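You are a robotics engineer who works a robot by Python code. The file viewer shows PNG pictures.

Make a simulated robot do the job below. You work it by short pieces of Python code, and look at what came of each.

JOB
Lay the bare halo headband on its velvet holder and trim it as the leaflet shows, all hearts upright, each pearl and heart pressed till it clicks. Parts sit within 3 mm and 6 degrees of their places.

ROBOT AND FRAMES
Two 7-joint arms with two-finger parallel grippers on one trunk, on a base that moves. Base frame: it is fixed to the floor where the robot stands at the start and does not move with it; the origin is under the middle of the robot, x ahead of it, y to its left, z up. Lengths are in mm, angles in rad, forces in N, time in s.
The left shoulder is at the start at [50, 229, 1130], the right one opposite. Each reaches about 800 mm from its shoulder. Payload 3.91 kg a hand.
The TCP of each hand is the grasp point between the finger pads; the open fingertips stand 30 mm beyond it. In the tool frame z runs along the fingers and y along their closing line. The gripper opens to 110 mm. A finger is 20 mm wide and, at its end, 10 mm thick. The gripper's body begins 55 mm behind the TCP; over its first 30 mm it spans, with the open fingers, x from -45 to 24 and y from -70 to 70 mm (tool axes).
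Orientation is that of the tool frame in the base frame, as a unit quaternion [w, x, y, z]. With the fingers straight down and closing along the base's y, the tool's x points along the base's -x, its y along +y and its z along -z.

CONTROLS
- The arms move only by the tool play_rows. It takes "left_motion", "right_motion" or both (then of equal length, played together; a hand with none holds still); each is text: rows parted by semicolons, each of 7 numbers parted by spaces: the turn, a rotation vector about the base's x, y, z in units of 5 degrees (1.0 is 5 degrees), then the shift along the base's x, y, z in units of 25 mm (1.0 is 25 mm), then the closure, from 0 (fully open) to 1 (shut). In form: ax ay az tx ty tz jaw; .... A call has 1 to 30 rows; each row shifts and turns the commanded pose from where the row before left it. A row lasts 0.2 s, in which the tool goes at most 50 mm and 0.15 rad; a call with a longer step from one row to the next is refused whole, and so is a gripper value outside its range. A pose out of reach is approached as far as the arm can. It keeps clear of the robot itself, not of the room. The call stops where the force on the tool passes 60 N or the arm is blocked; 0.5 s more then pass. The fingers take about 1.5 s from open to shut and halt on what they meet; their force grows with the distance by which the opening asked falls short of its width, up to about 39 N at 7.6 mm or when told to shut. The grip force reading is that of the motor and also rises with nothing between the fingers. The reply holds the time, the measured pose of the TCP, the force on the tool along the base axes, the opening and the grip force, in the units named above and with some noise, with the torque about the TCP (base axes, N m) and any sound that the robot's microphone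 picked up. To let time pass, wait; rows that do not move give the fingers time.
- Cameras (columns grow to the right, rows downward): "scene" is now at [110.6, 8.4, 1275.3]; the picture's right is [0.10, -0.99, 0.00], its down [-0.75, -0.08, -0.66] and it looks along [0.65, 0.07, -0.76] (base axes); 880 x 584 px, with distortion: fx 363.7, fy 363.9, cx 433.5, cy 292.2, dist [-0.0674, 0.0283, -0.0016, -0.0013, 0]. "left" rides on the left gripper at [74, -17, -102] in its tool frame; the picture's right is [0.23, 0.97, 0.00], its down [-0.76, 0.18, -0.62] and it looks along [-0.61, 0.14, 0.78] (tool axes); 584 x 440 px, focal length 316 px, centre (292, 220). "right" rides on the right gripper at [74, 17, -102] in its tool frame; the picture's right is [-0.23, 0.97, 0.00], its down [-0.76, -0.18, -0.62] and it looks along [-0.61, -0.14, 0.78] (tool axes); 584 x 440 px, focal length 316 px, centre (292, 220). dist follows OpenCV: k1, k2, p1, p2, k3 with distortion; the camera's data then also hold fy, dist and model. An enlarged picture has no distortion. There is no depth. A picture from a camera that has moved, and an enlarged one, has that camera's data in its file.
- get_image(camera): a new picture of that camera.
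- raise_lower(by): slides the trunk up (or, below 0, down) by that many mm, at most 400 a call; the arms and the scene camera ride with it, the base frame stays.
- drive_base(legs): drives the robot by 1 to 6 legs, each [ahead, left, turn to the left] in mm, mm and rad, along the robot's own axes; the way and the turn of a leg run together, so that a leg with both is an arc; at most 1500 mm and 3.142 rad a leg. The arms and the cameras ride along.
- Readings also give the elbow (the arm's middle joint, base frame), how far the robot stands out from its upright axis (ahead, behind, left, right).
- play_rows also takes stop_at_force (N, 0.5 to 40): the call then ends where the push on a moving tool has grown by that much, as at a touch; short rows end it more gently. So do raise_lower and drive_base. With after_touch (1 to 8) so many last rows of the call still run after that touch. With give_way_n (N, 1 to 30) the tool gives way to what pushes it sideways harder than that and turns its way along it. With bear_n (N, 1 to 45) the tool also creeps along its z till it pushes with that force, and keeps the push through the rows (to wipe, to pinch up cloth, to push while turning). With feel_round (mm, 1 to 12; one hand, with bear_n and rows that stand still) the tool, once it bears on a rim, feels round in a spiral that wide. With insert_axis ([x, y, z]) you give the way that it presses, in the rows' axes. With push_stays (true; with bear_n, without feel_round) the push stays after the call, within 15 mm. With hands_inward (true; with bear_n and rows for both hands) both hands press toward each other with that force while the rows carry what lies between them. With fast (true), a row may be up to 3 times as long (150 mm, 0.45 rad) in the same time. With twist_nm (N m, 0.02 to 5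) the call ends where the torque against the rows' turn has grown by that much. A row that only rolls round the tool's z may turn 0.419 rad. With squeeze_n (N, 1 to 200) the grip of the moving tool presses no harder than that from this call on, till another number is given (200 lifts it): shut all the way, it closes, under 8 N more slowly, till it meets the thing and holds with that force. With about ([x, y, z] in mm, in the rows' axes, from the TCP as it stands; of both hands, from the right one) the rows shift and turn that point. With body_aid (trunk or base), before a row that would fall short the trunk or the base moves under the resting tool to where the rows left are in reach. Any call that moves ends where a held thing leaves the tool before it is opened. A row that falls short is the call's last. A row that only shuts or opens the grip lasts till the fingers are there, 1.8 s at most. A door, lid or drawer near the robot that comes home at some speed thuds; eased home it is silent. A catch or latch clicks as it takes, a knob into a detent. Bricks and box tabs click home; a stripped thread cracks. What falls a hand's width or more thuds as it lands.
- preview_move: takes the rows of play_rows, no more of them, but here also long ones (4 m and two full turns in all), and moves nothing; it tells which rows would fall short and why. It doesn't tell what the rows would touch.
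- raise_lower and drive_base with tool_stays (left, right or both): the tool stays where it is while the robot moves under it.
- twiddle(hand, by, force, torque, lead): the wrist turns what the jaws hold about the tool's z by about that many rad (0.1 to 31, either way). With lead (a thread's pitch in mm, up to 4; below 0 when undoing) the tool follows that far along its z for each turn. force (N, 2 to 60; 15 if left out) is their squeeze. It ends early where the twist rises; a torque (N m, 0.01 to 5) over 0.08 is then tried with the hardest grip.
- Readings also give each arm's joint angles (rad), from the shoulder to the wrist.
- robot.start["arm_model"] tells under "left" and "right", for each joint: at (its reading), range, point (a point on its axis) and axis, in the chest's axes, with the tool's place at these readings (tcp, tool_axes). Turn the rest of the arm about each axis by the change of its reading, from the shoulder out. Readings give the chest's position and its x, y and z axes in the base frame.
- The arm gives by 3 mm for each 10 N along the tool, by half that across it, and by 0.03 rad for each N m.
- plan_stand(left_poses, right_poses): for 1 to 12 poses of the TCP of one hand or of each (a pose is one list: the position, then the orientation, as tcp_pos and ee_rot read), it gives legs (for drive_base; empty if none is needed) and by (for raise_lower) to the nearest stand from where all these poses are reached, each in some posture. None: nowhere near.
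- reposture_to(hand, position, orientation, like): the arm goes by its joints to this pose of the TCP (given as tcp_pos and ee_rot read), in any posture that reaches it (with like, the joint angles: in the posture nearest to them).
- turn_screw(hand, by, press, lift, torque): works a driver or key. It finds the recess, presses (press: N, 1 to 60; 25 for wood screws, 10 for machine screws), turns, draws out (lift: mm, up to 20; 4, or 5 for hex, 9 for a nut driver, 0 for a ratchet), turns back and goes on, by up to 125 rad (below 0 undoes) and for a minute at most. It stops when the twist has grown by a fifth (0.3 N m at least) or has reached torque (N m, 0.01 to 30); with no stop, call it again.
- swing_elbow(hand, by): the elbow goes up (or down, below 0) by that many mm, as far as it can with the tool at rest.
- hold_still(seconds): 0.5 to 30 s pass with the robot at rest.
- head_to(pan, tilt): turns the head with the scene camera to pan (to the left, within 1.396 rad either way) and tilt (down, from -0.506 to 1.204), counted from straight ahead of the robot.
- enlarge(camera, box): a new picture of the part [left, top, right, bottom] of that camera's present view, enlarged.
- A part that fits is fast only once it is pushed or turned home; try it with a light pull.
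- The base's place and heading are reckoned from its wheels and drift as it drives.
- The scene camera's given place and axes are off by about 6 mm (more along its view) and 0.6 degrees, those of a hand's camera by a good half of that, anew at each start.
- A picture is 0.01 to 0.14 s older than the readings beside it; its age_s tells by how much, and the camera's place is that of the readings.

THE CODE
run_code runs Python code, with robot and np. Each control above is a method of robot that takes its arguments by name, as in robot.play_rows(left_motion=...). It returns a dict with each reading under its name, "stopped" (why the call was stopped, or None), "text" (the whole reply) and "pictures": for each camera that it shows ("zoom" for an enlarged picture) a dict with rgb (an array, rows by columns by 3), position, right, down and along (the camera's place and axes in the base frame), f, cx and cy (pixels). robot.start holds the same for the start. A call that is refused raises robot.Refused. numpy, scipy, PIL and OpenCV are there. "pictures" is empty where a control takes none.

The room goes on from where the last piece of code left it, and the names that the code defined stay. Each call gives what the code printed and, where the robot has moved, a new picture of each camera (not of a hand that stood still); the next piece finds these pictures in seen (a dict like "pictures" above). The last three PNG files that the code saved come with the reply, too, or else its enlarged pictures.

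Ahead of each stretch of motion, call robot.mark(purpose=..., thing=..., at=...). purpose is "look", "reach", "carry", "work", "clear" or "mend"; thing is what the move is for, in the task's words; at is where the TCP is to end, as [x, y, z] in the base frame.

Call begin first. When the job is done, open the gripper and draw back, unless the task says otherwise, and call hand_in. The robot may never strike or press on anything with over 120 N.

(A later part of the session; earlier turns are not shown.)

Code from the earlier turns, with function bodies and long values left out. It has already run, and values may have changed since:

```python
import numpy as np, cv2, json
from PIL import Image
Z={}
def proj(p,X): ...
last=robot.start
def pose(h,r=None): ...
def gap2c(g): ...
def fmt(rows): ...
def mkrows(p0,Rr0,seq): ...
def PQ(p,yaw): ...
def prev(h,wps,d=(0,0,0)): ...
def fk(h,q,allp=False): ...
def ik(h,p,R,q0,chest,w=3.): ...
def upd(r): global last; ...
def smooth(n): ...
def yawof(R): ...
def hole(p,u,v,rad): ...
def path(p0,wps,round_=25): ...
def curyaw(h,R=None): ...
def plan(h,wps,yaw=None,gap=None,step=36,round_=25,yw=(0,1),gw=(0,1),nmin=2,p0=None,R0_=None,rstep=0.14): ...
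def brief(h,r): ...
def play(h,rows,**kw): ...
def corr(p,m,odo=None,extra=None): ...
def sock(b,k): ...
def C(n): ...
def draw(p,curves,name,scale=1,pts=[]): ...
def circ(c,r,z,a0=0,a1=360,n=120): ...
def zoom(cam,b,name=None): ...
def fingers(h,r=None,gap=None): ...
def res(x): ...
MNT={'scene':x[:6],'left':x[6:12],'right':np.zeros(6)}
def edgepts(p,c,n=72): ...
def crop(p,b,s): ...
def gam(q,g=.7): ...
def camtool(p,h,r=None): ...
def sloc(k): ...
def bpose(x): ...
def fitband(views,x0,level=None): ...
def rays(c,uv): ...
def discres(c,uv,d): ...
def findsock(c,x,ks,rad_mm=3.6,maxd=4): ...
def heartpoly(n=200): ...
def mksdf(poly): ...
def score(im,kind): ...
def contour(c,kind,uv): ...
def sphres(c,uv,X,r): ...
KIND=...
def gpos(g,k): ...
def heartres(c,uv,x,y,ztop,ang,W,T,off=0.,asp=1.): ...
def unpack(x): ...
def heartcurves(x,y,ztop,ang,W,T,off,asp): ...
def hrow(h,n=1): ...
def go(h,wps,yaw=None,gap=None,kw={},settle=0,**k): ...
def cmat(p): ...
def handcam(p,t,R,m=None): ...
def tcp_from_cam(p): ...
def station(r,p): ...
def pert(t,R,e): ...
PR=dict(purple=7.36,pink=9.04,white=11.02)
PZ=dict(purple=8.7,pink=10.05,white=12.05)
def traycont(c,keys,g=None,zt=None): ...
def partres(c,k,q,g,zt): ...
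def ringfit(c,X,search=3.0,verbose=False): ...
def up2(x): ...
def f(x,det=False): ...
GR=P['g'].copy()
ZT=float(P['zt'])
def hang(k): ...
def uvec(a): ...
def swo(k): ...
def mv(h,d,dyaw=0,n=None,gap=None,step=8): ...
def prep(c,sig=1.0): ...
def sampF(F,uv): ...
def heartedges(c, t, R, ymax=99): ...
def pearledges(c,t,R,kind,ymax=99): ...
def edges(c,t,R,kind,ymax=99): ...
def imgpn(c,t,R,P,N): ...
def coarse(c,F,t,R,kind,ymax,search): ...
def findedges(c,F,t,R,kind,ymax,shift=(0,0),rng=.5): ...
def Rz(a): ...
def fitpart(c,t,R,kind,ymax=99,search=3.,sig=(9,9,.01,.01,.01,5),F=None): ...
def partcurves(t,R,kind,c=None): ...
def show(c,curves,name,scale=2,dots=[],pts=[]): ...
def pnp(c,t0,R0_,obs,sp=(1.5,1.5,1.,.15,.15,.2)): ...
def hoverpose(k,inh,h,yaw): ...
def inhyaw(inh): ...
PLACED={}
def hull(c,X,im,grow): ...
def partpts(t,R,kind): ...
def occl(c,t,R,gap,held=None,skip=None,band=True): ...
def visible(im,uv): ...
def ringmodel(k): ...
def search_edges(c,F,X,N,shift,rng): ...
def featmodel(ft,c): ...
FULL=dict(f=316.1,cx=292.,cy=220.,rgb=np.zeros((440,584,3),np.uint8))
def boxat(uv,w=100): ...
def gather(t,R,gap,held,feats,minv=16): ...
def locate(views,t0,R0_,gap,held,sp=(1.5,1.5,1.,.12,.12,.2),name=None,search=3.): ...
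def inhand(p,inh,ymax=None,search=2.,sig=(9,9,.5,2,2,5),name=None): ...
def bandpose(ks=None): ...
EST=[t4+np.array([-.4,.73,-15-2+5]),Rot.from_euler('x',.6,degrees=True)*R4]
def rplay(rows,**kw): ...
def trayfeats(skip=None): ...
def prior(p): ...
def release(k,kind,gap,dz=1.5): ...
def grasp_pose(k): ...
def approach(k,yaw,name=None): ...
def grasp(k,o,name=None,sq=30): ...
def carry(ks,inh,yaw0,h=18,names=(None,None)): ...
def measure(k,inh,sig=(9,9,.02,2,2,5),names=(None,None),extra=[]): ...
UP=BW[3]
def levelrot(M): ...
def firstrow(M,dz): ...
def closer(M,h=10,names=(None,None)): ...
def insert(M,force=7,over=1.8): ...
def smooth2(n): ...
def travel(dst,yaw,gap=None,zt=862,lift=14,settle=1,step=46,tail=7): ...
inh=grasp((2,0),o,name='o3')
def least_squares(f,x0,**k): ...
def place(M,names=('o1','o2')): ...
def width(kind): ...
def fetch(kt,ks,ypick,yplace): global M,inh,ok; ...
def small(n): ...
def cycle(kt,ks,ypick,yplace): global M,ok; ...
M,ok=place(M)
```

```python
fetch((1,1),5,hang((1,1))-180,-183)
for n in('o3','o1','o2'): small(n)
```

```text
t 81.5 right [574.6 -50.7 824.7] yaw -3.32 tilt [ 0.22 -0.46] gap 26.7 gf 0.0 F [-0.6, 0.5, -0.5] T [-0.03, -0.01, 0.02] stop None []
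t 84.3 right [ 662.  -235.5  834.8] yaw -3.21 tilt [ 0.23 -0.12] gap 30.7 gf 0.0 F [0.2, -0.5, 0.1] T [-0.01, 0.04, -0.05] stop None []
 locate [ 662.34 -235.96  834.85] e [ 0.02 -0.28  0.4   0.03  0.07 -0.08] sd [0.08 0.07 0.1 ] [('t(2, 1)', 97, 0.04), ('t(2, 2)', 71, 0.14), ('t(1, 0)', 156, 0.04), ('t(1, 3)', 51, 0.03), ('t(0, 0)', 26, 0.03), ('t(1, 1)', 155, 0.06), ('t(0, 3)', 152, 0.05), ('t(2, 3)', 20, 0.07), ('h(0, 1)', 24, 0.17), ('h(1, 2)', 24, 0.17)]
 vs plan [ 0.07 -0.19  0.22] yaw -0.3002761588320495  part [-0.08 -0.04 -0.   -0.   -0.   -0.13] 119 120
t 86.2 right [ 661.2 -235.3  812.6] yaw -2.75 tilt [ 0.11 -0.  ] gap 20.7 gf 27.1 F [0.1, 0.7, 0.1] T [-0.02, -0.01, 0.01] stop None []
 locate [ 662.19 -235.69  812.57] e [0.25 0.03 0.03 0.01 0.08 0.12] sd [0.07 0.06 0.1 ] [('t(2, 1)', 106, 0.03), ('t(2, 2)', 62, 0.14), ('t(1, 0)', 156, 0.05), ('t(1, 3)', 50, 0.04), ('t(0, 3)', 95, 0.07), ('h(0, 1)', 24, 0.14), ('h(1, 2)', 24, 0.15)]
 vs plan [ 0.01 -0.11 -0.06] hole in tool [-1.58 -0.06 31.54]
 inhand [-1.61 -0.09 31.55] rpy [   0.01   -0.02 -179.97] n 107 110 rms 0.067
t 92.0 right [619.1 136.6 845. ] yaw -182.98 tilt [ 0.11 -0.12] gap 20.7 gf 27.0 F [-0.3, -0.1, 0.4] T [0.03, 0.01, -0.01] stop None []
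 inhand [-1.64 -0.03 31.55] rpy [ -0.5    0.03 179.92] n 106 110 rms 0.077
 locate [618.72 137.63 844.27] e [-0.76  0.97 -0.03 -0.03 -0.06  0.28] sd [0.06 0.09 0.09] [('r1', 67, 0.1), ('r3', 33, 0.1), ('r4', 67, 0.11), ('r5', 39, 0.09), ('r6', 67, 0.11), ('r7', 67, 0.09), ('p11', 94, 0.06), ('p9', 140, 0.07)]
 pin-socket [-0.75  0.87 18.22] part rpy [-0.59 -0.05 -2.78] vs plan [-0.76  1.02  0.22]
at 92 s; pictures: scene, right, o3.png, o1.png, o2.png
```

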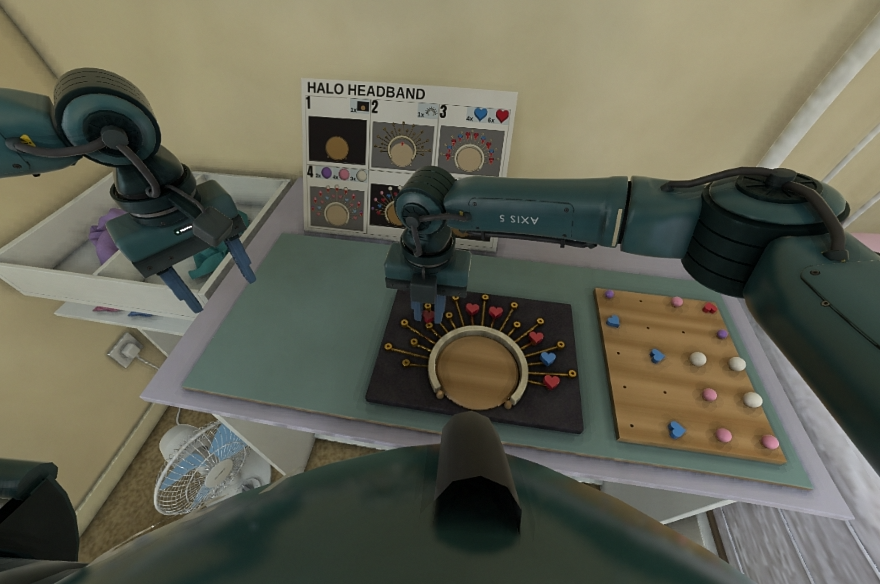

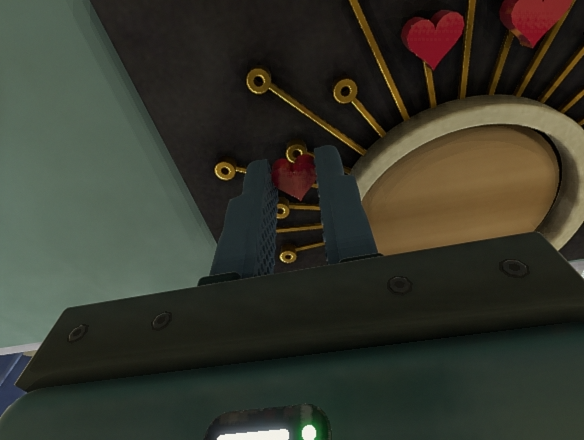

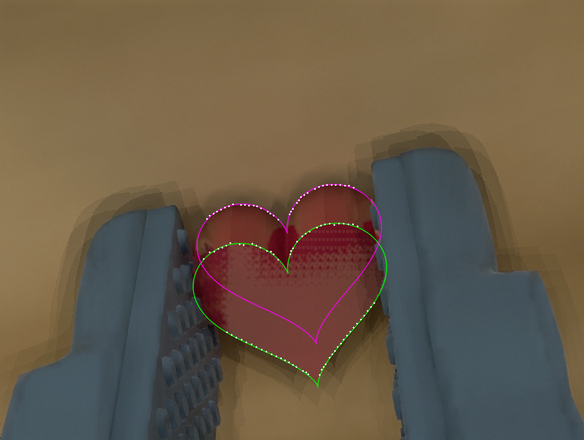

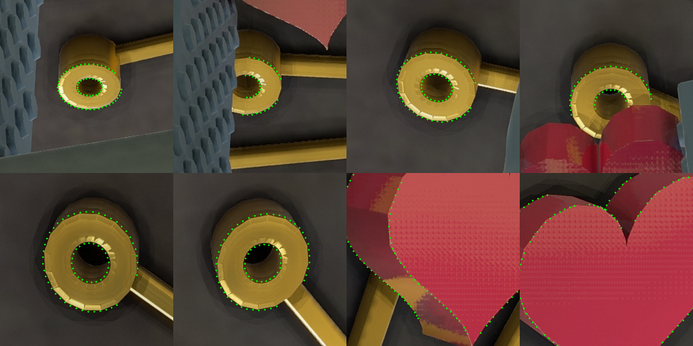

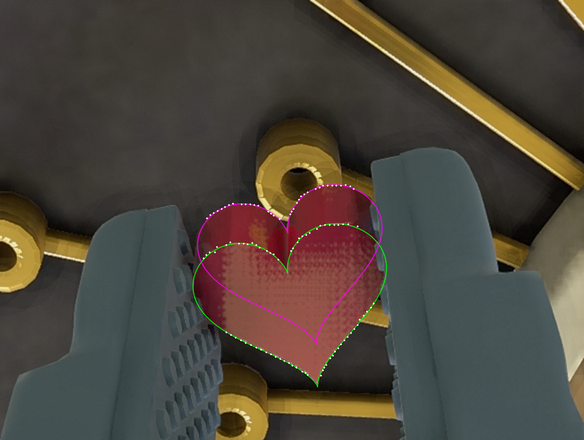

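```python
M,ok=place(M)
for n in('o1','o2'): small(n)
```

```text
t 92.6 right [620.3 135.4 836. ] yaw -183.32 tilt [-0.1   0.35] gap 20.7 gf 27.2 F [-0.6, 0.7, -0.3] T [0.03, -0.01, 0.03] stop None []
 inhand [-1.59 -0.06 31.54] rpy [ -0.18  -0.17 179.94] n 106 110 rms 0.084
 locate [620.57 136.02 835.35] e [ 0.53  0.39 -0.54  0.02 -0.06  0.01] sd [0.06 0.08 0.09] [('r1', 32, 0.09), ('r3', 31, 0.1), ('r4', 60, 0.12), ('r6', 67, 0.1), ('r7', 67, 0.1), ('p11', 107, 0.05), ('p9', 139, 0.06)]
 pin-socket [ 1.13 -0.41  9.3 ] part rpy [ 0.17 -0.17 -3.25] vs plan [ 1.1  -0.51 -0.7 ]
t 94.1 right [619.6 136.4 826.7] yaw -183.21 tilt [0.01 0.23] gap 20.7 gf 26.9 F [-0.1, 0.2, 3.7] T [-0.05, 0.05, 0.02] stop None [('heard', 'snap')]
 inhand [-1.54 -0.08 31.54] rpy [  0.08  -0.31 179.88] n 110 110 rms 0.084
 locate [619.51 136.52 826.14] e [-0.11  0.39  1.23  0.   -0.03 -0.12] sd [0.07 0.07 0.09] [('r3', 31, 0.11), ('r4', 59, 0.11), ('r6', 67, 0.1), ('r7', 67, 0.11), ('p11', 89, 0.04), ('p9', 144, 0.06)]
 pin-socket [0.11 0.08 0.1 ] part rpy [ 0.36 -0.28 -3.41] vs plan [0.   0.02 1.9 ]
OK
at 94 s; pictures: scene, right, o1.png, o2.png
```

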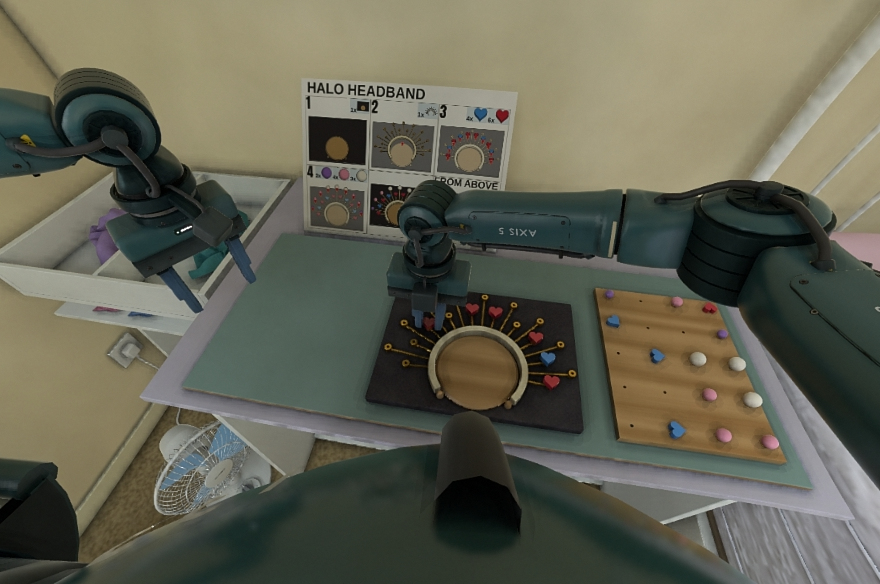

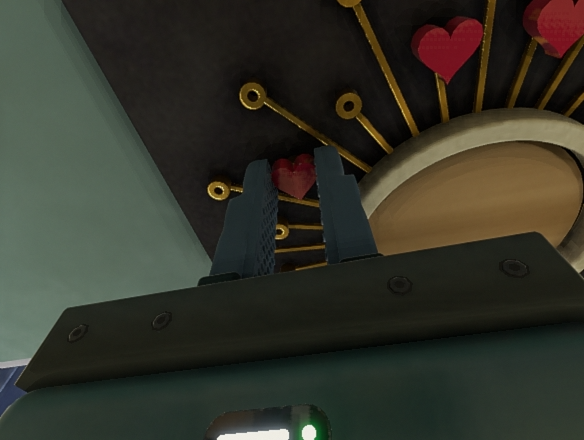

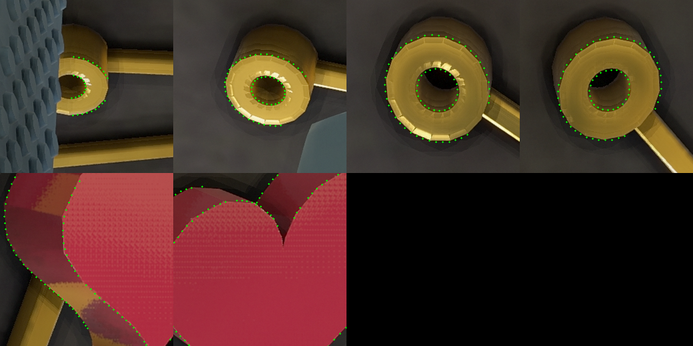

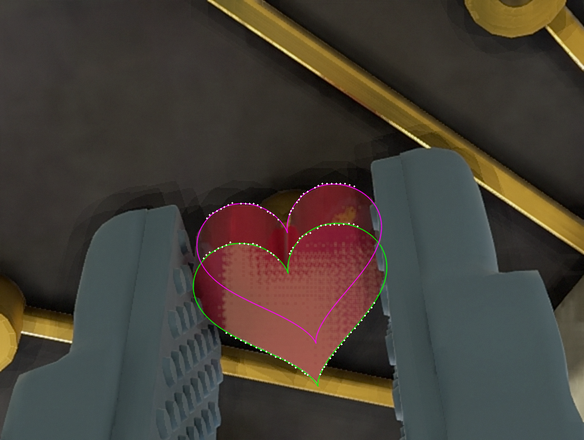

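```python
cycle((1,0),13,hang((1,0))-180,-183)
```

```text
t 94.8 right [619.4 136.5 826.5] yaw -183.21 tilt [0.01 0.23] gap 26.6 gf 0.0 F [-0.4, -0.1, -0.1] T [0.04, 0.01, 0.0] stop None []
t 98.1 right [ 666.7 -177.6  836.7] yaw -143.02 tilt [ 0.04 -0.11] gap 30.6 gf 0.1 F [-0.8, 0.9, -0.4] T [-0.02, 0.04, 0.03] stop None []
 locate [ 666.91 -175.96  835.99] e [-0.3   0.26  0.81 -0.05 -0.09 -0.09] sd [0.11 0.09 0.19] [('t(2, 1)', 84, 0.08), ('t(0, 2)', 52, 0.14), ('t(1, 0)', 155, 0.04), ('t(0, 0)', 72, 0.07), ('h(0, 1)', 24, 0.18), ('h(1, 2)', 24, 0.15)]
 vs plan [-1.   -0.96  1.36] yaw -0.26381019477943823  part [ 0.03  0.02  0.   -0.    0.    0.04] 120 120
t 100.1 right [ 669.  -175.1  812.1] yaw -142.55 tilt [ 0.04 -0.11] gap 20.5 gf 26.9 F [-1.5, 2.3, 0.2] T [0.02, 0.03, 0.02] stop None []
 locate [ 669.12 -175.19  812.44] e [ 0.56  0.14  0.26 -0.02 -0.01  0.01] sd [0.11 0.24 0.49] [('t(0, 0)', 72, 0.03), ('h(0, 1)', 19, 0.08)]
 vs plan [ 1.13 -0.08 -0.19] hole in tool [-2.35 -0.95 31.41]
 inhand [-2.1  -0.09 31.41] rpy [  0.19  -0.01 178.97] n 110 110 rms 0.086
t 102.6 right [639.5  -6.7 843.2] yaw -181.60 tilt [-0.46  0.12] gap 20.5 gf 26.9 F [-0.4, -0.4, -0.1] T [0.01, -0.01, -0.01] stop None []
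 inhand [-2.08 -0.12 31.41] rpy [  0.66  -0.12 178.73] n 110 110 rms 0.067
 locate [640.4   -6.12 843.09] e [ 1.31  0.76 -0.05  0.07 -0.09  0.24] sd [0.04 0.04 0.05] [('r2', 57, 0.15), ('r3', 64, 0.13), ('r4', 67, 0.12), ('r6', 66, 0.11), ('r7', 65, 0.13), ('r8', 67, 0.13), ('r10', 64, 0.08), ('r12', 67, 0.08), ('r13', 18, 0.07), ('r14', 67, 0.09), ('r16', 66, 0.11), ('r18', 50, 0.08), ('p15', 29, 0.12), ('p11', 145, 0.08), ('p9', 142, 0.08), ('p17', 47, 0.09), ('p5', 149, 0.12)]
 pin-socket [ 1.62  0.77 17.19] part rpy [ 0.85  0.11 -2.8 ] vs plan [ 1.73  0.59 -0.82]
t 103.3 right [637.8  -5.9 837.6] yaw -182.06 tilt [-0.24 -0.34] gap 20.5 gf 26.2 F [-0.4, 0.5, 0.3] T [-0.02, 0.01, 0.0] stop None []
 inhand [-2.1  -0.12 31.41] rpy [  0.86  -0.07 178.66] n 108 110 rms 0.063
 locate [638.16  -6.08 836.64] e [-0.01  0.33  0.16 -0.01 -0.06 -0.05] sd [0.05 0.04 0.05] [('r2', 35, 0.14), ('r3', 66, 0.11), ('r4', 66, 0.11), ('r6', 66, 0.1), ('r7', 67, 0.13), ('r8', 67, 0.13), ('r10', 65, 0.09), ('r12', 67, 0.09), ('r14', 67, 0.09), ('r16', 67, 0.11), ('r18', 31, 0.1), ('p15', 28, 0.1), ('p11', 141, 0.07), ('p9', 148, 0.08), ('p17', 51, 0.09), ('p5', 150, 0.13)]
 pin-socket [-0.58  0.53 10.73] part rpy [ 0.56  0.06 -3.38] vs plan [-0.59  0.5   0.73]
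t 104.7 right [638.   -7.5 827.5] yaw -182.06 tilt [-0.12 -0.57] gap 20.5 gf 26.5 F [-1.0, -1.7, 5.6] T [0.0, 0.04, -0.02] stop None [('heard', 'snap')]
 inhand [-2.05 -0.1  31.41] rpy [  0.64  -0.28 178.77] n 109 110 rms 0.061
 locate [639.16  -6.41 826.74] e [ 0.67  0.72  1.17 -0.1  -0.09  0.02] sd [0.05 0.04 0.06] [('r3', 55, 0.13), ('r4', 67, 0.11), ('r6', 54, 0.12), ('r7', 66, 0.13), ('r8', 66, 0.13), ('r10', 65, 0.12), ('r12', 67, 0.1), ('r14', 67, 0.11), ('r16', 66, 0.12), ('p11', 145, 0.06), ('p9', 149, 0.07), ('p17', 27, 0.07), ('p5', 146, 0.11)]
 pin-socket [ 0.54 -0.08  0.83] part rpy [-0.05 -0.27 -3.17] vs plan [ 0.42 -0.02  2.63]
OK
at 105 s; pictures: scene, right, o3.png, o1.png, o2.png
```

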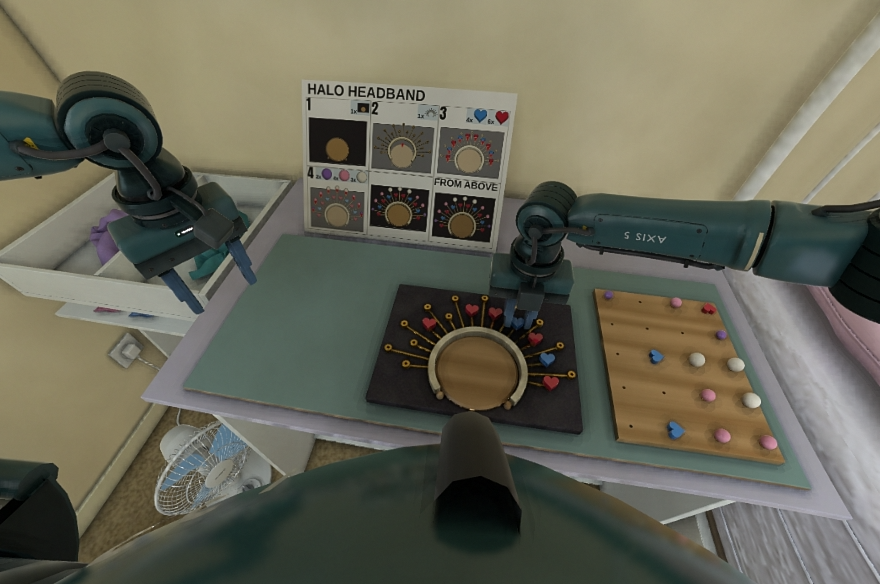

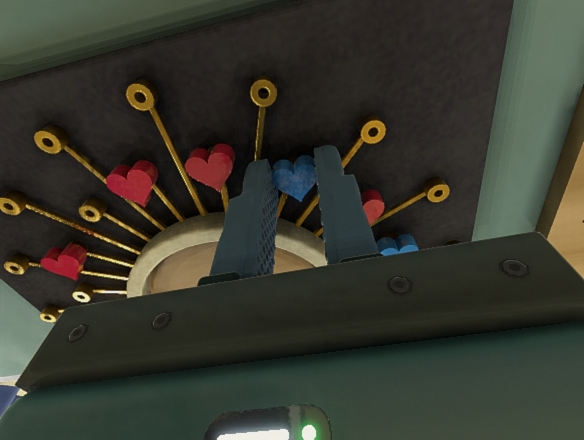

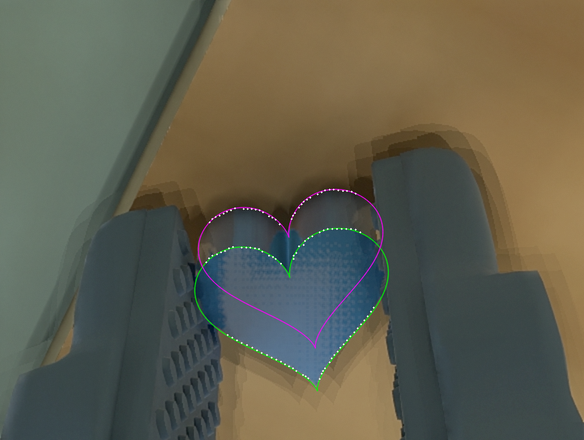

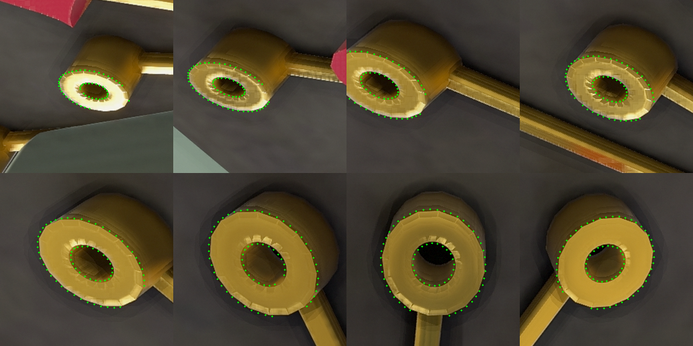

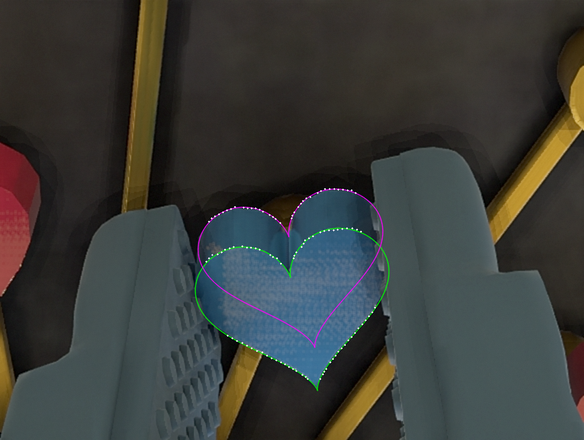

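```python
cycle((2,1),7,hang((2,1))-180,-183)
```

```text
t 105.4 right [639.   -7.2 825.2] yaw -181.60 tilt [-0.12 -0.57] gap 26.7 gf 0.1 F [0.0, -0.9, -0.5] T [0.01, -0.02, 0.01] stop None []
t 108.9 right [ 603.3 -233.   835.5] yaw -93.16 tilt [-0.08  0.08] gap 30.4 gf 0.0 F [0.2, 0.1, 0.1] T [0.0, 0.02, -0.01] stop None []
 locate [ 604.17 -232.45  835.14] e [ 0.52 -0.39  0.5  -0.   -0.04 -0.14] sd [0.08 0.09 0.09] [('t(2, 1)', 153, 0.04), ('t(0, 2)', 50, 0.07), ('t(2, 2)', 53, 0.07), ('t(4, 1)', 167, 0.03), ('t(4, 2)', 46, 0.07), ('h(0, 1)', 24, 0.17), ('h(1, 1)', 24, 0.16), ('h(2, 0)', 23, 0.15), ('h(3, 1)', 24, 0.18), ('h(4, 0)', 20, 0.09), ('h(3, 0)', 20, 0.15)]
 vs plan [ 0.26 -1.06  0.52] yaw -0.36148246270465734  part [-0.02  0.03 -0.   -0.    0.   -0.09] 120 120
t 110.7 right [ 603.3 -232.1  812. ] yaw -92.59 tilt [0. 0.] gap 20.8 gf 26.2 F [0.1, -0.1, -0.4] T [0.0, -0.01, 0.01] stop None []
 locate [ 603.54 -231.65  812.59] e [-0.33  0.07  0.29  0.01  0.01  0.01] sd [0.13 0.1  0.1 ] [('t(4, 1)', 167, 0.03), ('h(0, 1)', 21, 0.13), ('h(1, 1)', 24, 0.14), ('h(1, 2)', 24, 0.14), ('h(2, 0)', 23, 0.17), ('h(3, 1)', 24, 0.15), ('h(3, 0)', 19, 0.13)]
 vs plan [-0.57 -0.26 -0.04] hole in tool [-1.24  0.38 31.56]
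 inhand [-1.31 -0.07 31.56] rpy [   0.2     0.08 -179.69] n 108 110 rms 0.066
t 114.3 right [644.3 107.  844. ] yaw -182.86 tilt [-0.23 -0.11] gap 20.8 gf 26.2 F [-0.3, 0.2, 0.7] T [-0.02, 0.0, 0.0] stop None []
 inhand [-1.23 -0.08 31.56] rpy [   0.39   -0.53 -179.82] n 106 110 rms 0.068
 locate [644.55 106.93 843.5 ] e [ 0.28  0.77 -0.03 -0.08 -0.06  0.39] sd [0.07 0.06 0.06] [('r4', 66, 0.1), ('r6', 67, 0.11), ('r7', 26, 0.08), ('r8', 67, 0.1), ('r10', 67, 0.11), ('r12', 60, 0.14), ('p15', 88, 0.04), ('p11', 145, 0.06), ('p9', 142, 0.07), ('p17', 44, 0.03), ('p13', 148, 0.07)]
 pin-socket [ 0.74  0.83 17.44] part rpy [ 0.23 -0.51 -2.47] vs plan [ 0.63  0.91 -0.56]
t 115.0 right [644.  106.3 836.2] yaw -183.67 tilt [-0.12 -0.11] gap 20.8 gf 26.3 F [0.5, 0.0, -0.9] T [-0.01, -0.03, -0.01] stop None []
 inhand [-1.24 -0.07 31.56] rpy [   0.33   -0.29 -179.81] n 107 110 rms 0.060
 locate [643.42 106.86 835.9 ] e [-0.44  0.78 -0.2  -0.01 -0.09 -0.  ] sd [0.07 0.06 0.06] [('r4', 66, 0.09), ('r6', 67, 0.11), ('r8', 67, 0.11), ('r10', 67, 0.12), ('r12', 52, 0.13), ('p15', 54, 0.07), ('p11', 146, 0.06), ('p9', 144, 0.08), ('p13', 147, 0.07)]
 pin-socket [-0.47  0.76  9.84] part rpy [ 0.15 -0.2  -3.33] vs plan [-0.59  0.7  -0.17]
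t 116.4 right [643.9 105.8 826.7] yaw -183.09 tilt [-0.35 -0.11] gap 20.8 gf 26.4 F [-0.6, 1.1, 3.7] T [0.04, -0.02, -0.04] stop None [('heard', 'snap')]
 inhand [-1.21 -0.08 31.56] rpy [   0.4    -0.52 -179.89] n 106 110 rms 0.072
 locate [644.22 106.13 826.32] e [ 0.27  0.36  1.07  0.   -0.04  0.2 ] sd [0.06 0.05 0.06] [('r4', 67, 0.11), ('r6', 67, 0.12), ('r8', 67, 0.11), ('r10', 67, 0.12), ('r12', 62, 0.14), ('p11', 144, 0.06), ('p9', 146, 0.07), ('p13', 129, 0.08)]
 pin-socket [0.26 0.05 0.27] part rpy [ 0.23 -0.25 -2.88] vs plan [ 0.25 -0.02  2.06]
OK
at 116 s; pictures: scene, right, o3.png, o1.png, o2.png
```

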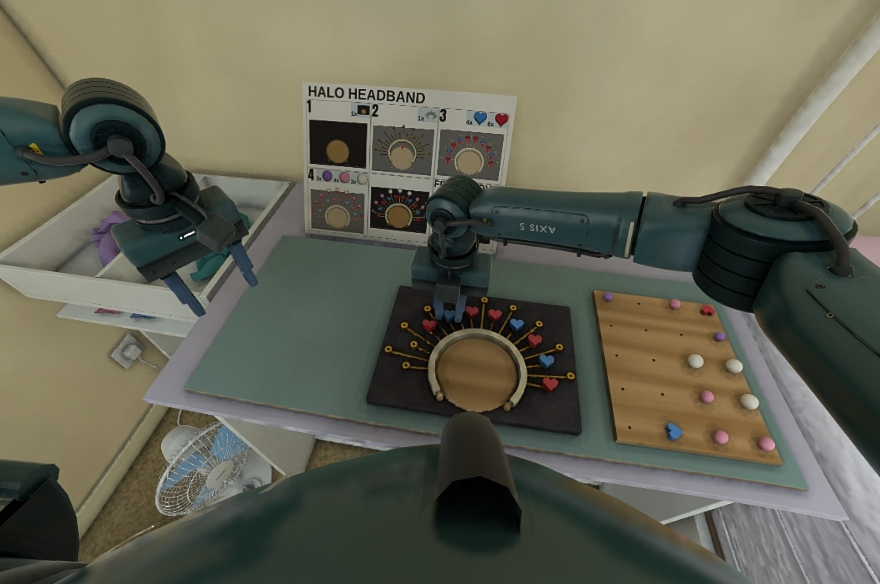

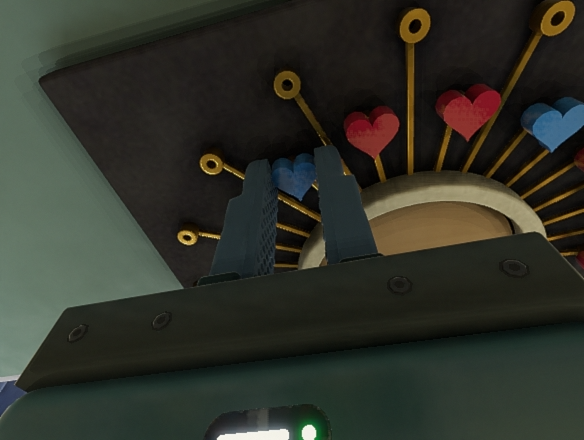

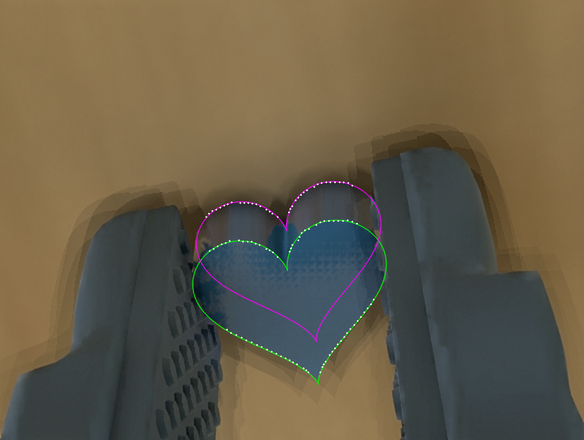

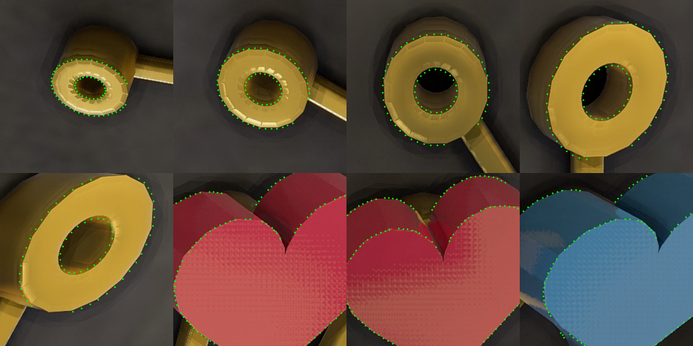

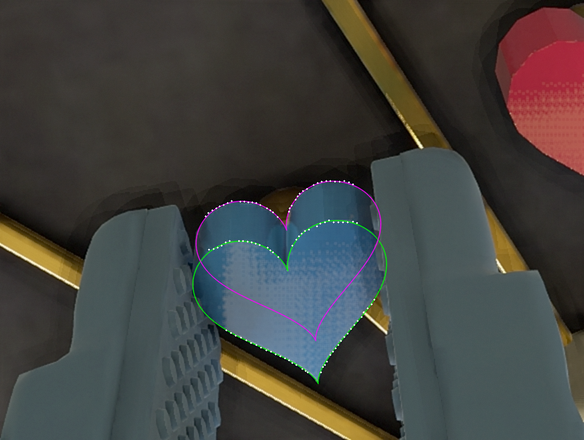

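```python
cycle((4,1),3,hang((4,1))-180,-183)
```

```text
t 117.1 right [643.2 103.3 825.4] yaw -183.09 tilt [-0.36 -0.56] gap 26.6 gf 0.2 F [0.1, 0.6, 0.1] T [0.01, 0.01, -0.02] stop None []
t 120.9 right [ 483.6 -225.   834.5] yaw -93.00 tilt [ 0.32 -0.33] gap 30.7 gf 0.1 F [-0.5, -0.4, 0.1] T [0.01, 0.05, 0.02] stop None []
 locate [ 483.92 -226.37  834.9 ] e [ 0.27 -0.64  0.84 -0.02 -0.06 -0.06] sd [0.11 0.12 0.21] [('t(2, 2)', 48, 0.08), ('t(3, 2)', 26, 0.05), ('t(4, 1)', 155, 0.04), ('t(4, 2)', 52, 0.07), ('h(2, 1)', 23, 0.13), ('h(3, 1)', 23, 0.16), ('h(4, 0)', 24, 0.18)]
 vs plan [-0.14 -0.88  0.28] yaw -0.22090425890991128  part [-0.    0.03  0.   -0.    0.   -0.04] 120 120
t 122.8 right [ 483.6 -226.1  812.5] yaw -92.59 tilt [ 0.24 -0.25] gap 20.6 gf 26.5 F [0.8, -0.2, 0.1] T [-0.01, 0.0, 0.01] stop None []
 locate [ 483.44 -226.25  812.28] e [-0.48 -0.32 -0.09 -0.    0.   -0.01] sd [0.18 0.22 0.35] [('h(2, 1)', 23, 0.12), ('h(3, 1)', 24, 0.14), ('h(4, 0)', 23, 0.16)]
 vs plan [-0.68 -0.89 -0.35] hole in tool [-0.57  0.42 31.26]
 inhand [-0.57 -0.11 31.26] rpy [   0.28   -0.36 -179.83] n 108 110 rms 0.061
t 126.7 right [584.5 157.1 844.5] yaw -182.75 tilt [0.12 0.11] gap 20.6 gf 27.2 F [0.5, -0.2, 0.7] T [0.04, -0.02, 0.0] stop None []
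 inhand [-0.53 -0.1  31.26] rpy [   0.06   -0.57 -179.81] n 103 110 rms 0.071
 locate [583.78 156.51 843.95] e [-0.72  0.29  0.21  0.02 -0.06  0.34] sd [0.09 0.11 0.19] [('r1', 67, 0.09), ('r3', 34, 0.1), ('r4', 67, 0.12), ('p5', 142, 0.05), ('p7', 24, 0.05)]
 pin-socket [-0.4   0.19 18.19] part rpy [ 0.16 -0.76 -2.37] vs plan [-0.59  0.16  0.19]
t 127.4 right [584.3 156.  835.2] yaw -183.78 tilt [-0.34  0.01] gap 20.6 gf 27.0 F [0.4, 0.0, 0.2] T [0.02, -0.02, -0.01] stop None []
 inhand [-0.49 -0.08 31.25] rpy [   0.01   -0.73 -179.78] n 108 110 rms 0.074
 locate [584.09 156.36 835.21] e [-0.29  0.49 -0.21  0.02 -0.04  0.09] sd [0.09 0.1  0.18] [('r1', 67, 0.1), ('r4', 67, 0.09), ('p5', 146, 0.06), ('p7', 31, 0.1)]
 pin-socket [-0.32 -0.01  9.46] part rpy [ 0.03 -0.47 -3.34] vs plan [-0.37 -0.01 -0.55]
t 128.8 right [585.  155.6 824.7] yaw -183.32 tilt [-0.57  0.13] gap 20.6 gf 27.0 F [0.1, -1.9, 5.1] T [0.0, -0.05, 0.01] stop None [('heard', 'snap')]
 inhand [-0.5  -0.09 31.25] rpy [   0.09   -0.44 -179.76] n 107 110 rms 0.072
 locate [584.62 156.42 825.66] e [-0.3   0.49  1.19  0.02 -0.02  0.19] sd [0.08 0.09 0.17] [('r1', 67, 0.11), ('r4', 66, 0.12), ('p5', 145, 0.05), ('p7', 38, 0.08)]
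 pin-socket [-0.01  0.11 -0.08] part rpy [ 0.16  0.13 -2.85] vs plan [0.04 0.05 1.71]
OK
at 129 s; pictures: scene, right, o3.png, o1.png, o2.png
```

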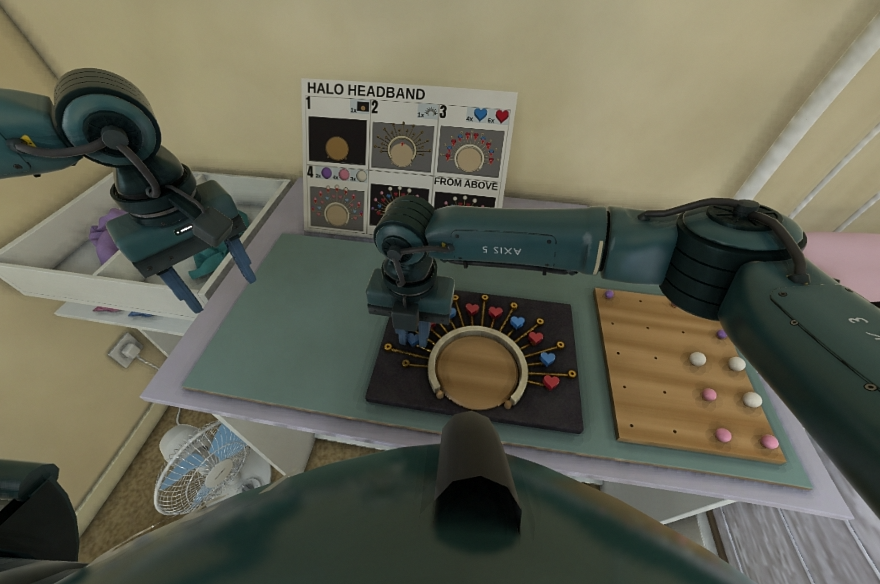

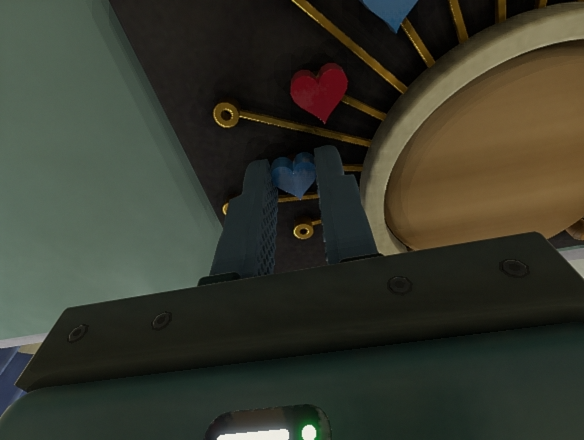

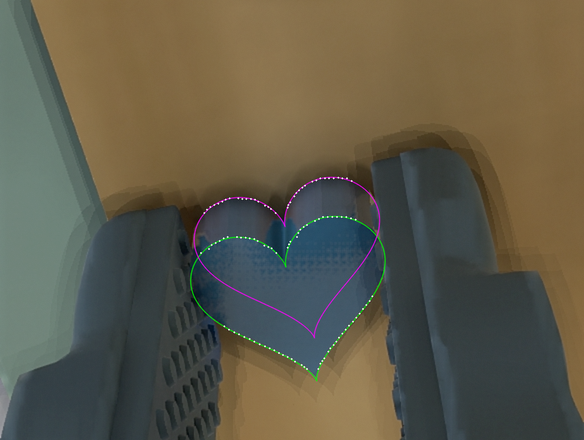

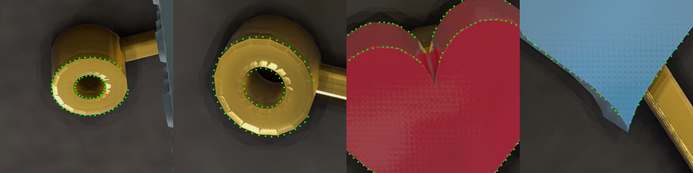

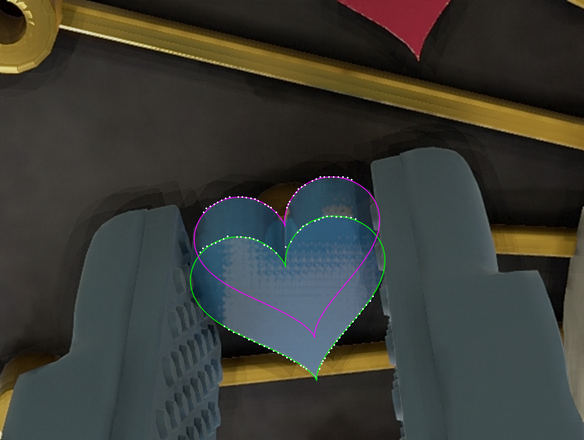

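```python
fetch((0,3),1,hang((0,3))-360,-3)
for n in('o3','o1','o2'): small(n)
```

```text
t 129.7 right [583.7 155.8 824.4] yaw -183.32 tilt [-0.57  0.02] gap 26.6 gf 0.0 F [-0.3, 0.6, -1.1] T [0.0, -0.01, 0.0] stop None []
t 134.4 right [ 717.2 -359.8  836.1] yaw -183.09 tilt [0.01 0.23] gap 30.0 gf 0.0 F [-0.5, 0.8, 0.2] T [-0.03, 0.01, 0.0] stop None []
 locate [ 716.84 -360.15  835.  ] e [ 0.12 -0.49  0.03 -0.06 -0.02 -0.19] sd [0.14 0.08 0.24] [('t(0, 2)', 56, 0.13), ('t(1, 3)', 52, 0.04), ('t(0, 3)', 155, 0.04), ('h(0, 1)', 24, 0.17), ('h(1, 0)', 24, 0.1), ('h(1, 1)', 24, 0.13)]
 vs plan [ 0.54 -1.58  0.38] yaw -0.3859932775639834  part [ 0.03  0.03 -0.    0.   -0.    0.09] 121 121
t 136.2 right [ 715.2 -358.2  813.6] yaw -182.75 tilt [0.01 0.23] gap 20.7 gf 26.3 F [0.2, -0.3, 1.0] T [-0.05, -0.02, 0.01] stop None []
 locate [ 715.91 -358.07  813.28] e [ 0.03  0.62  0.33 -0.02 -0.02 -0.03] sd [0.35 0.36 0.5 ] [('t(0, 2)', 55, 0.13), ('h(0, 1)', 22, 0.12), ('h(1, 0)', 24, 0.09), ('h(1, 1)', 24, 0.13)]
 vs plan [-0.4   0.72  0.65] hole in tool [ 1.92  0.57 32.25]
 inhand [ 1.43 -0.04 32.26] rpy [-0.09  0.45  0.16] n 104 112 rms 0.092
t 141.9 right [545.2 164.1 844.7] yaw -3.09 tilt [0.12 0.11] gap 20.7 gf 26.8 F [0.1, -0.6, 0.5] T [0.01, -0.03, -0.03] stop None []
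 inhand [ 1.44 -0.05 32.25] rpy [-0.07  0.9  -0.08] n 108 112 rms 0.070
 locate [545.8  163.99 843.94] e [-0.11  0.84 -0.71  0.02 -0.    0.17] sd [0.16 0.07 0.25] [('r1', 25, 0.06), ('r2', 17, 0.13), ('r16', 67, 0.09), ('p15', 86, 0.08), ('p17', 96, 0.08), ('p5', 71, 0.04), ('p3', 156, 0.06)]
 pin-socket [-0.64  1.36 17.19] part rpy [ 0.02  0.88 -3.06] vs plan [-0.58  1.32 -0.81]
at 142 s; pictures: scene, right, o3.png, o1.png, o2.png
```

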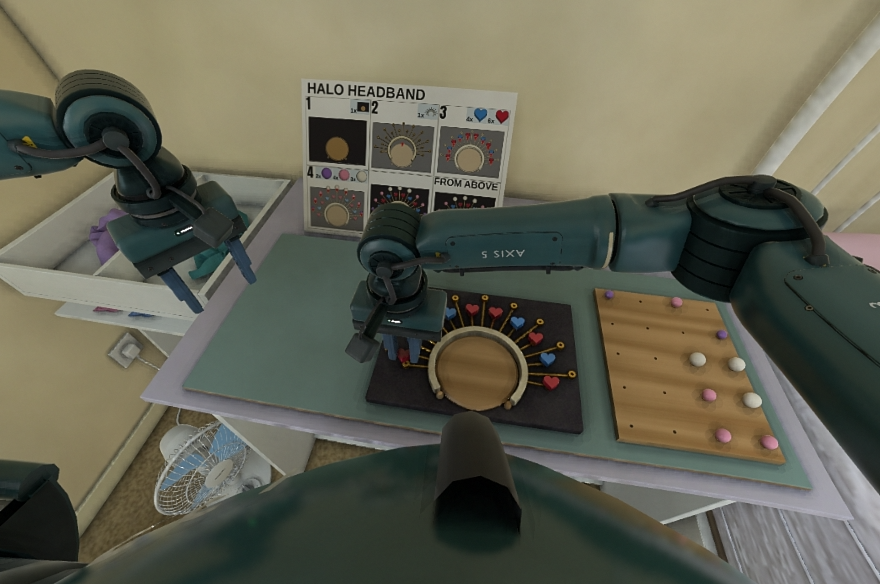

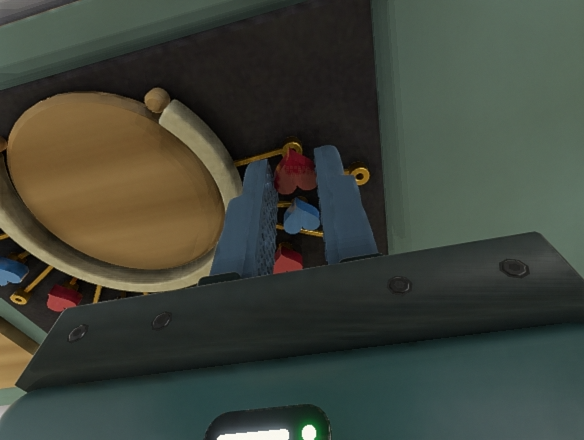

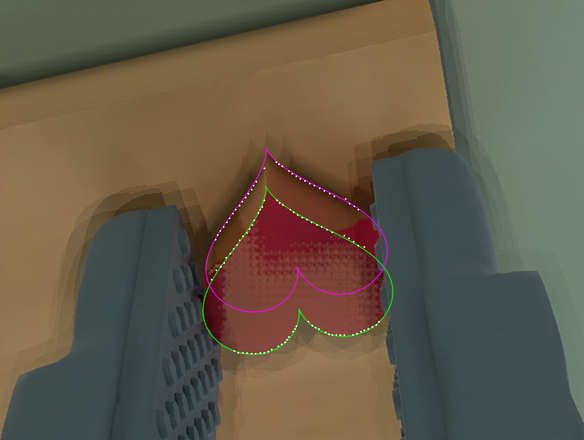

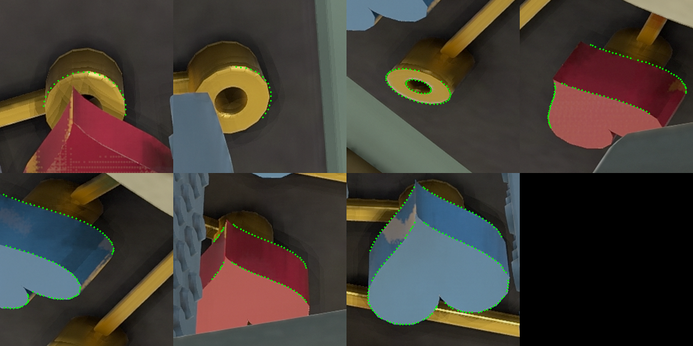

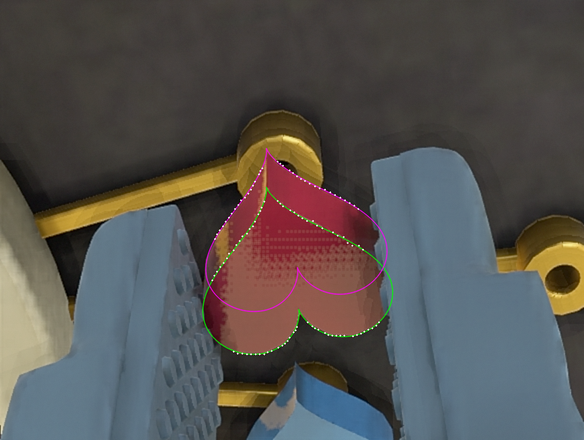

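```python
def redepth(M,bias=.75,w=.6):
    pf=zoom('right',[235,110,355,215]);a=inhand(pf,M['inh'],sig=(9,9,3,2,2,5));z0=M['inh']['t'][2]
    z=z0+w*(a['t'][2]+bias-z0);print(' depth tray',z0,'size',a['t'][2]+bias)
    a['t'][2]=z;a=inhand(pf,a,sig=(9,9,.02,2,2,5))
    M['inh']=a;M['err']=M['t']+M['R'].apply(a['t']+a['R'].apply([0,0,-4]))-swo(M['k'])+[0,0,4];print(' err',M['err'])
redepth(M)
M,ok=place(M)
for n in('o1','o2'): small(n)
```

```text
inhand [ 1.59 -0.02 31.99] rpy [-0.01  1.05 -0.1 ] n 107 112 rms 0.067
 depth tray 32.25401620856123 size 32.737801656571335
 inhand [ 1.27 -0.09 32.54] rpy [-0.08  0.84 -0.08] n 107 112 rms 0.075
 err [-0.47  1.31 16.9 ]
t 142.7 right [546.  163.  838.8] yaw -3.09 tilt [0.46 0.22] gap 20.7 gf 27.3 F [-0.2, 0.1, 0.9] T [0.05, 0.01, 0.0] stop None []
 inhand [ 1.27 -0.11 32.54] rpy [-0.1   0.78 -0.01] n 108 112 rms 0.072
 locate [546.09 162.96 837.13] e [ 0.07  0.37 -0.18 -0.01  0.    0.06] sd [0.22 0.11 0.27] [('r2', 21, 0.12), ('r16', 66, 0.08), ('p15', 57, 0.08), ('p17', 73, 0.07), ('p5', 66, 0.07), ('p3', 145, 0.08)]
 pin-socket [ 0.16  0.3  10.08] part rpy [ 0.06  0.26 -3.06] vs plan [0.14 0.27 0.08]
t 144.0 right [546.  162.3 827.7] yaw -3.09 tilt [0.46 0.22] gap 20.7 gf 26.9 F [0.3, 0.8, 3.4] T [0.0, 0.06, 0.01] stop None [('heard', 'snap')]
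 inhand [ 1.31 -0.08 32.54] rpy [0.14 0.91 0.25] n 106 112 rms 0.068
 locate [546.17 162.64 826.51] e [ 0.21  0.19  0.41 -0.02  0.   -0.04] sd [0.35 0.14 0.4 ] [('p17', 39, 0.03), ('p5', 25, 0.09), ('p3', 139, 0.04)]
 pin-socket [ 0.21  0.01 -0.54] part rpy [ 0.29  0.34 -2.92] vs plan [ 0.33 -0.06  1.26]
OK
at 144 s; pictures: scene, right, o1.png, o2.png
```

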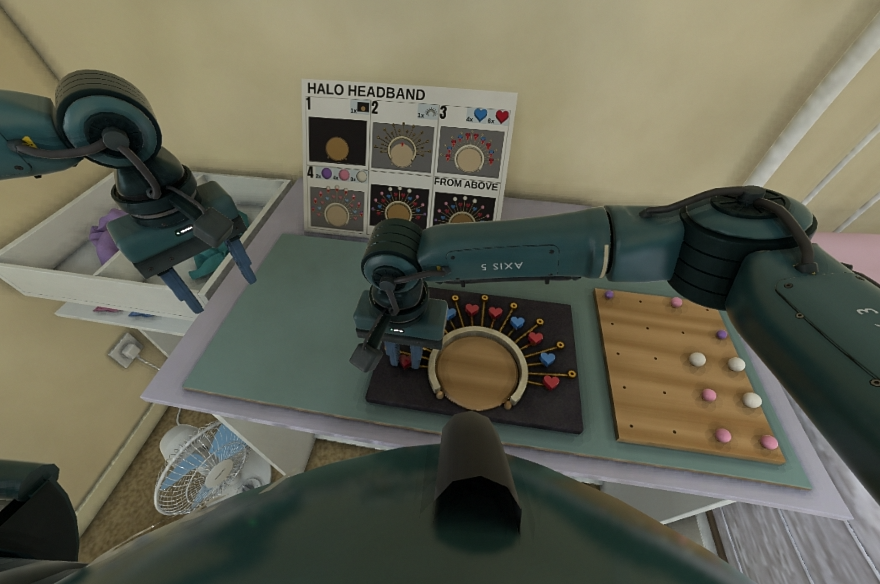

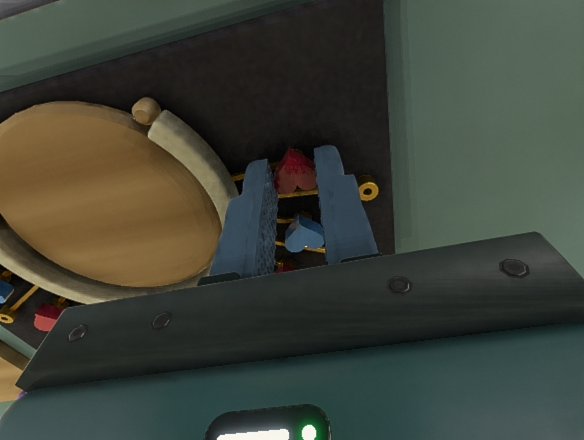

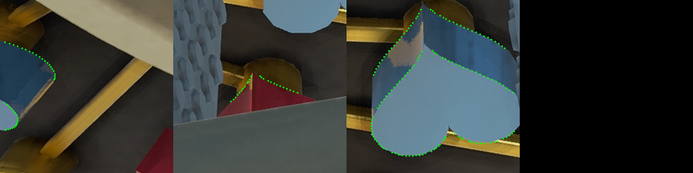

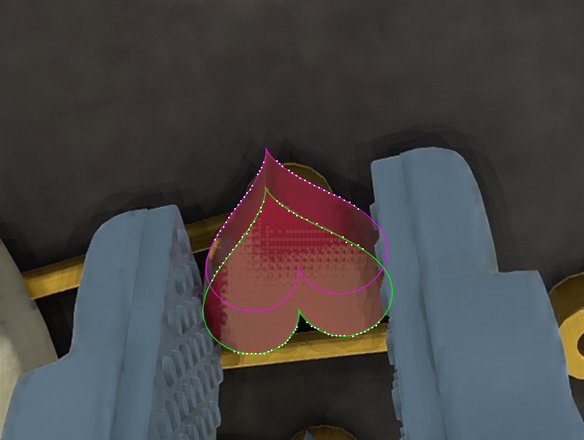

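```python
assert ok;ok=False
release(1,'red',27)
o=approach((0,0),-3,name='o1')
def fitradius(k):
    t,R=EST;X=np.r_[gpos(GR,k),ZT];c=handcam(zoom('right',boxat(proj(handcam(FULL,t,R),X+[0,0,9])[0])),t,R);kind=KIND[k]
    o=fitpart(c,X,Rz(0),kind);s=least_squares(lambda x:sphres(c,o['uv'],[x[0],x[1],ZT+PZ[kind]],x[2]),[*X[:2],PR[kind]],loss='cauchy',f_scale=.08)
    print(k,kind,s.x[:2]-X[:2],'r',s.x[2],len(o['uv']),np.abs(s.fun).mean());return s.x[2]
fitradius((0,0));fitradius((0,2))
Z['S10']=zoom('scene',[370,270,590,430],'S10')
def checkall():
    c=corr(zoom('scene',[370,270,590,430]),MNT['scene']);out={}
    for j,kind in sorted(PLACED.items()):
        uv=proj(corr(dict(seen['scene']),MNT['scene']),swo(j))[0] if False else None
        S=robot.get_image(camera='scene')['pictures']['scene'];u,v=proj(corr(S,MNT['scene']),swo(j)+[0,0,6])[0]
        p=corr(zoom('scene',[u-73,v-48,u+73,v+48]),MNT['scene'])
        o=fitpart(p,swo(j),Rz(UP),kind,search=4);out[j]=o
        print(j,kind,'dxy',o['x'][:2],'turn %.1f'%o['x'][5],o['n'],o['tot'])
    return out
bandpose([j for j in range(2,19,2)]);_=checkall()
```

```text
t 144.7 right [546.  162.2 827.5] yaw -3.09 tilt [0.46 0.22] gap 26.5 gf 0.0 F [0.5, -0.8, 0.3] T [-0.02, 0.01, 0.0] stop None []
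t 148.4 right [ 727.4 -179.8  836.9] yaw -2.98 tilt [-0.01 -0.34] gap 24.2 gf 0.1 F [-0.7, -0.4, -0.6] T [0.03, -0.03, 0.01] stop None []
 locate [ 727.8  -180.27  837.78] e [ 0.56 -0.7   1.24 -0.07 -0.01 -0.03] sd [0.17 0.11 0.26] [('t(0, 2)', 51, 0.11), ('t(0, 0)', 72, 0.06), ('h(0, 1)', 24, 0.18), ('h(0, 3)', 22, 0.08), ('h(1, 0)', 20, 0.11), ('h(1, 1)', 23, 0.17), ('h(1, 2)', 20, 0.11)]
 vs plan [ 1.16 -1.41  1.05] yaw -0.012202639596304632  part [-0.03 -0.03  0.    0.   -0.    0.  ] 72 72
(0, 0) purple [ 0.01 -0.03] r 7.416528610254446 72 0.026242098160234165
(0, 2) pink [ 0.09 -0.01] r 8.914878704792985 51 0.02470976368389071
 band [547.29  54.12 794.33  -0.08  -0.04  -3.18] rms 0.03 9
1 red dxy [-0.29 -0.8 ] turn 0.1 134 160
3 blue dxy [-0.2  -0.77] turn 0.6 145 161
5 red dxy [-0.2 -0.9] turn -0.2 147 162
7 blue dxy [-0.3  -0.97] turn -0.0 146 162
9 red dxy [-0.32 -0.94] turn 0.2 136 162
11 red dxy [-0.31 -0.96] turn 0.1 138 162
13 blue dxy [-0.43 -0.89] turn 0.1 143 161
15 red dxy [-0.38 -0.83] turn -0.0 140 161
17 blue dxy [-0.5  -0.77] turn -0.4 140 158
19 red dxy [-0.55 -0.71] turn -0.5 135 155
at 148 s; pictures: scene, right, o1.png, S10.png
```

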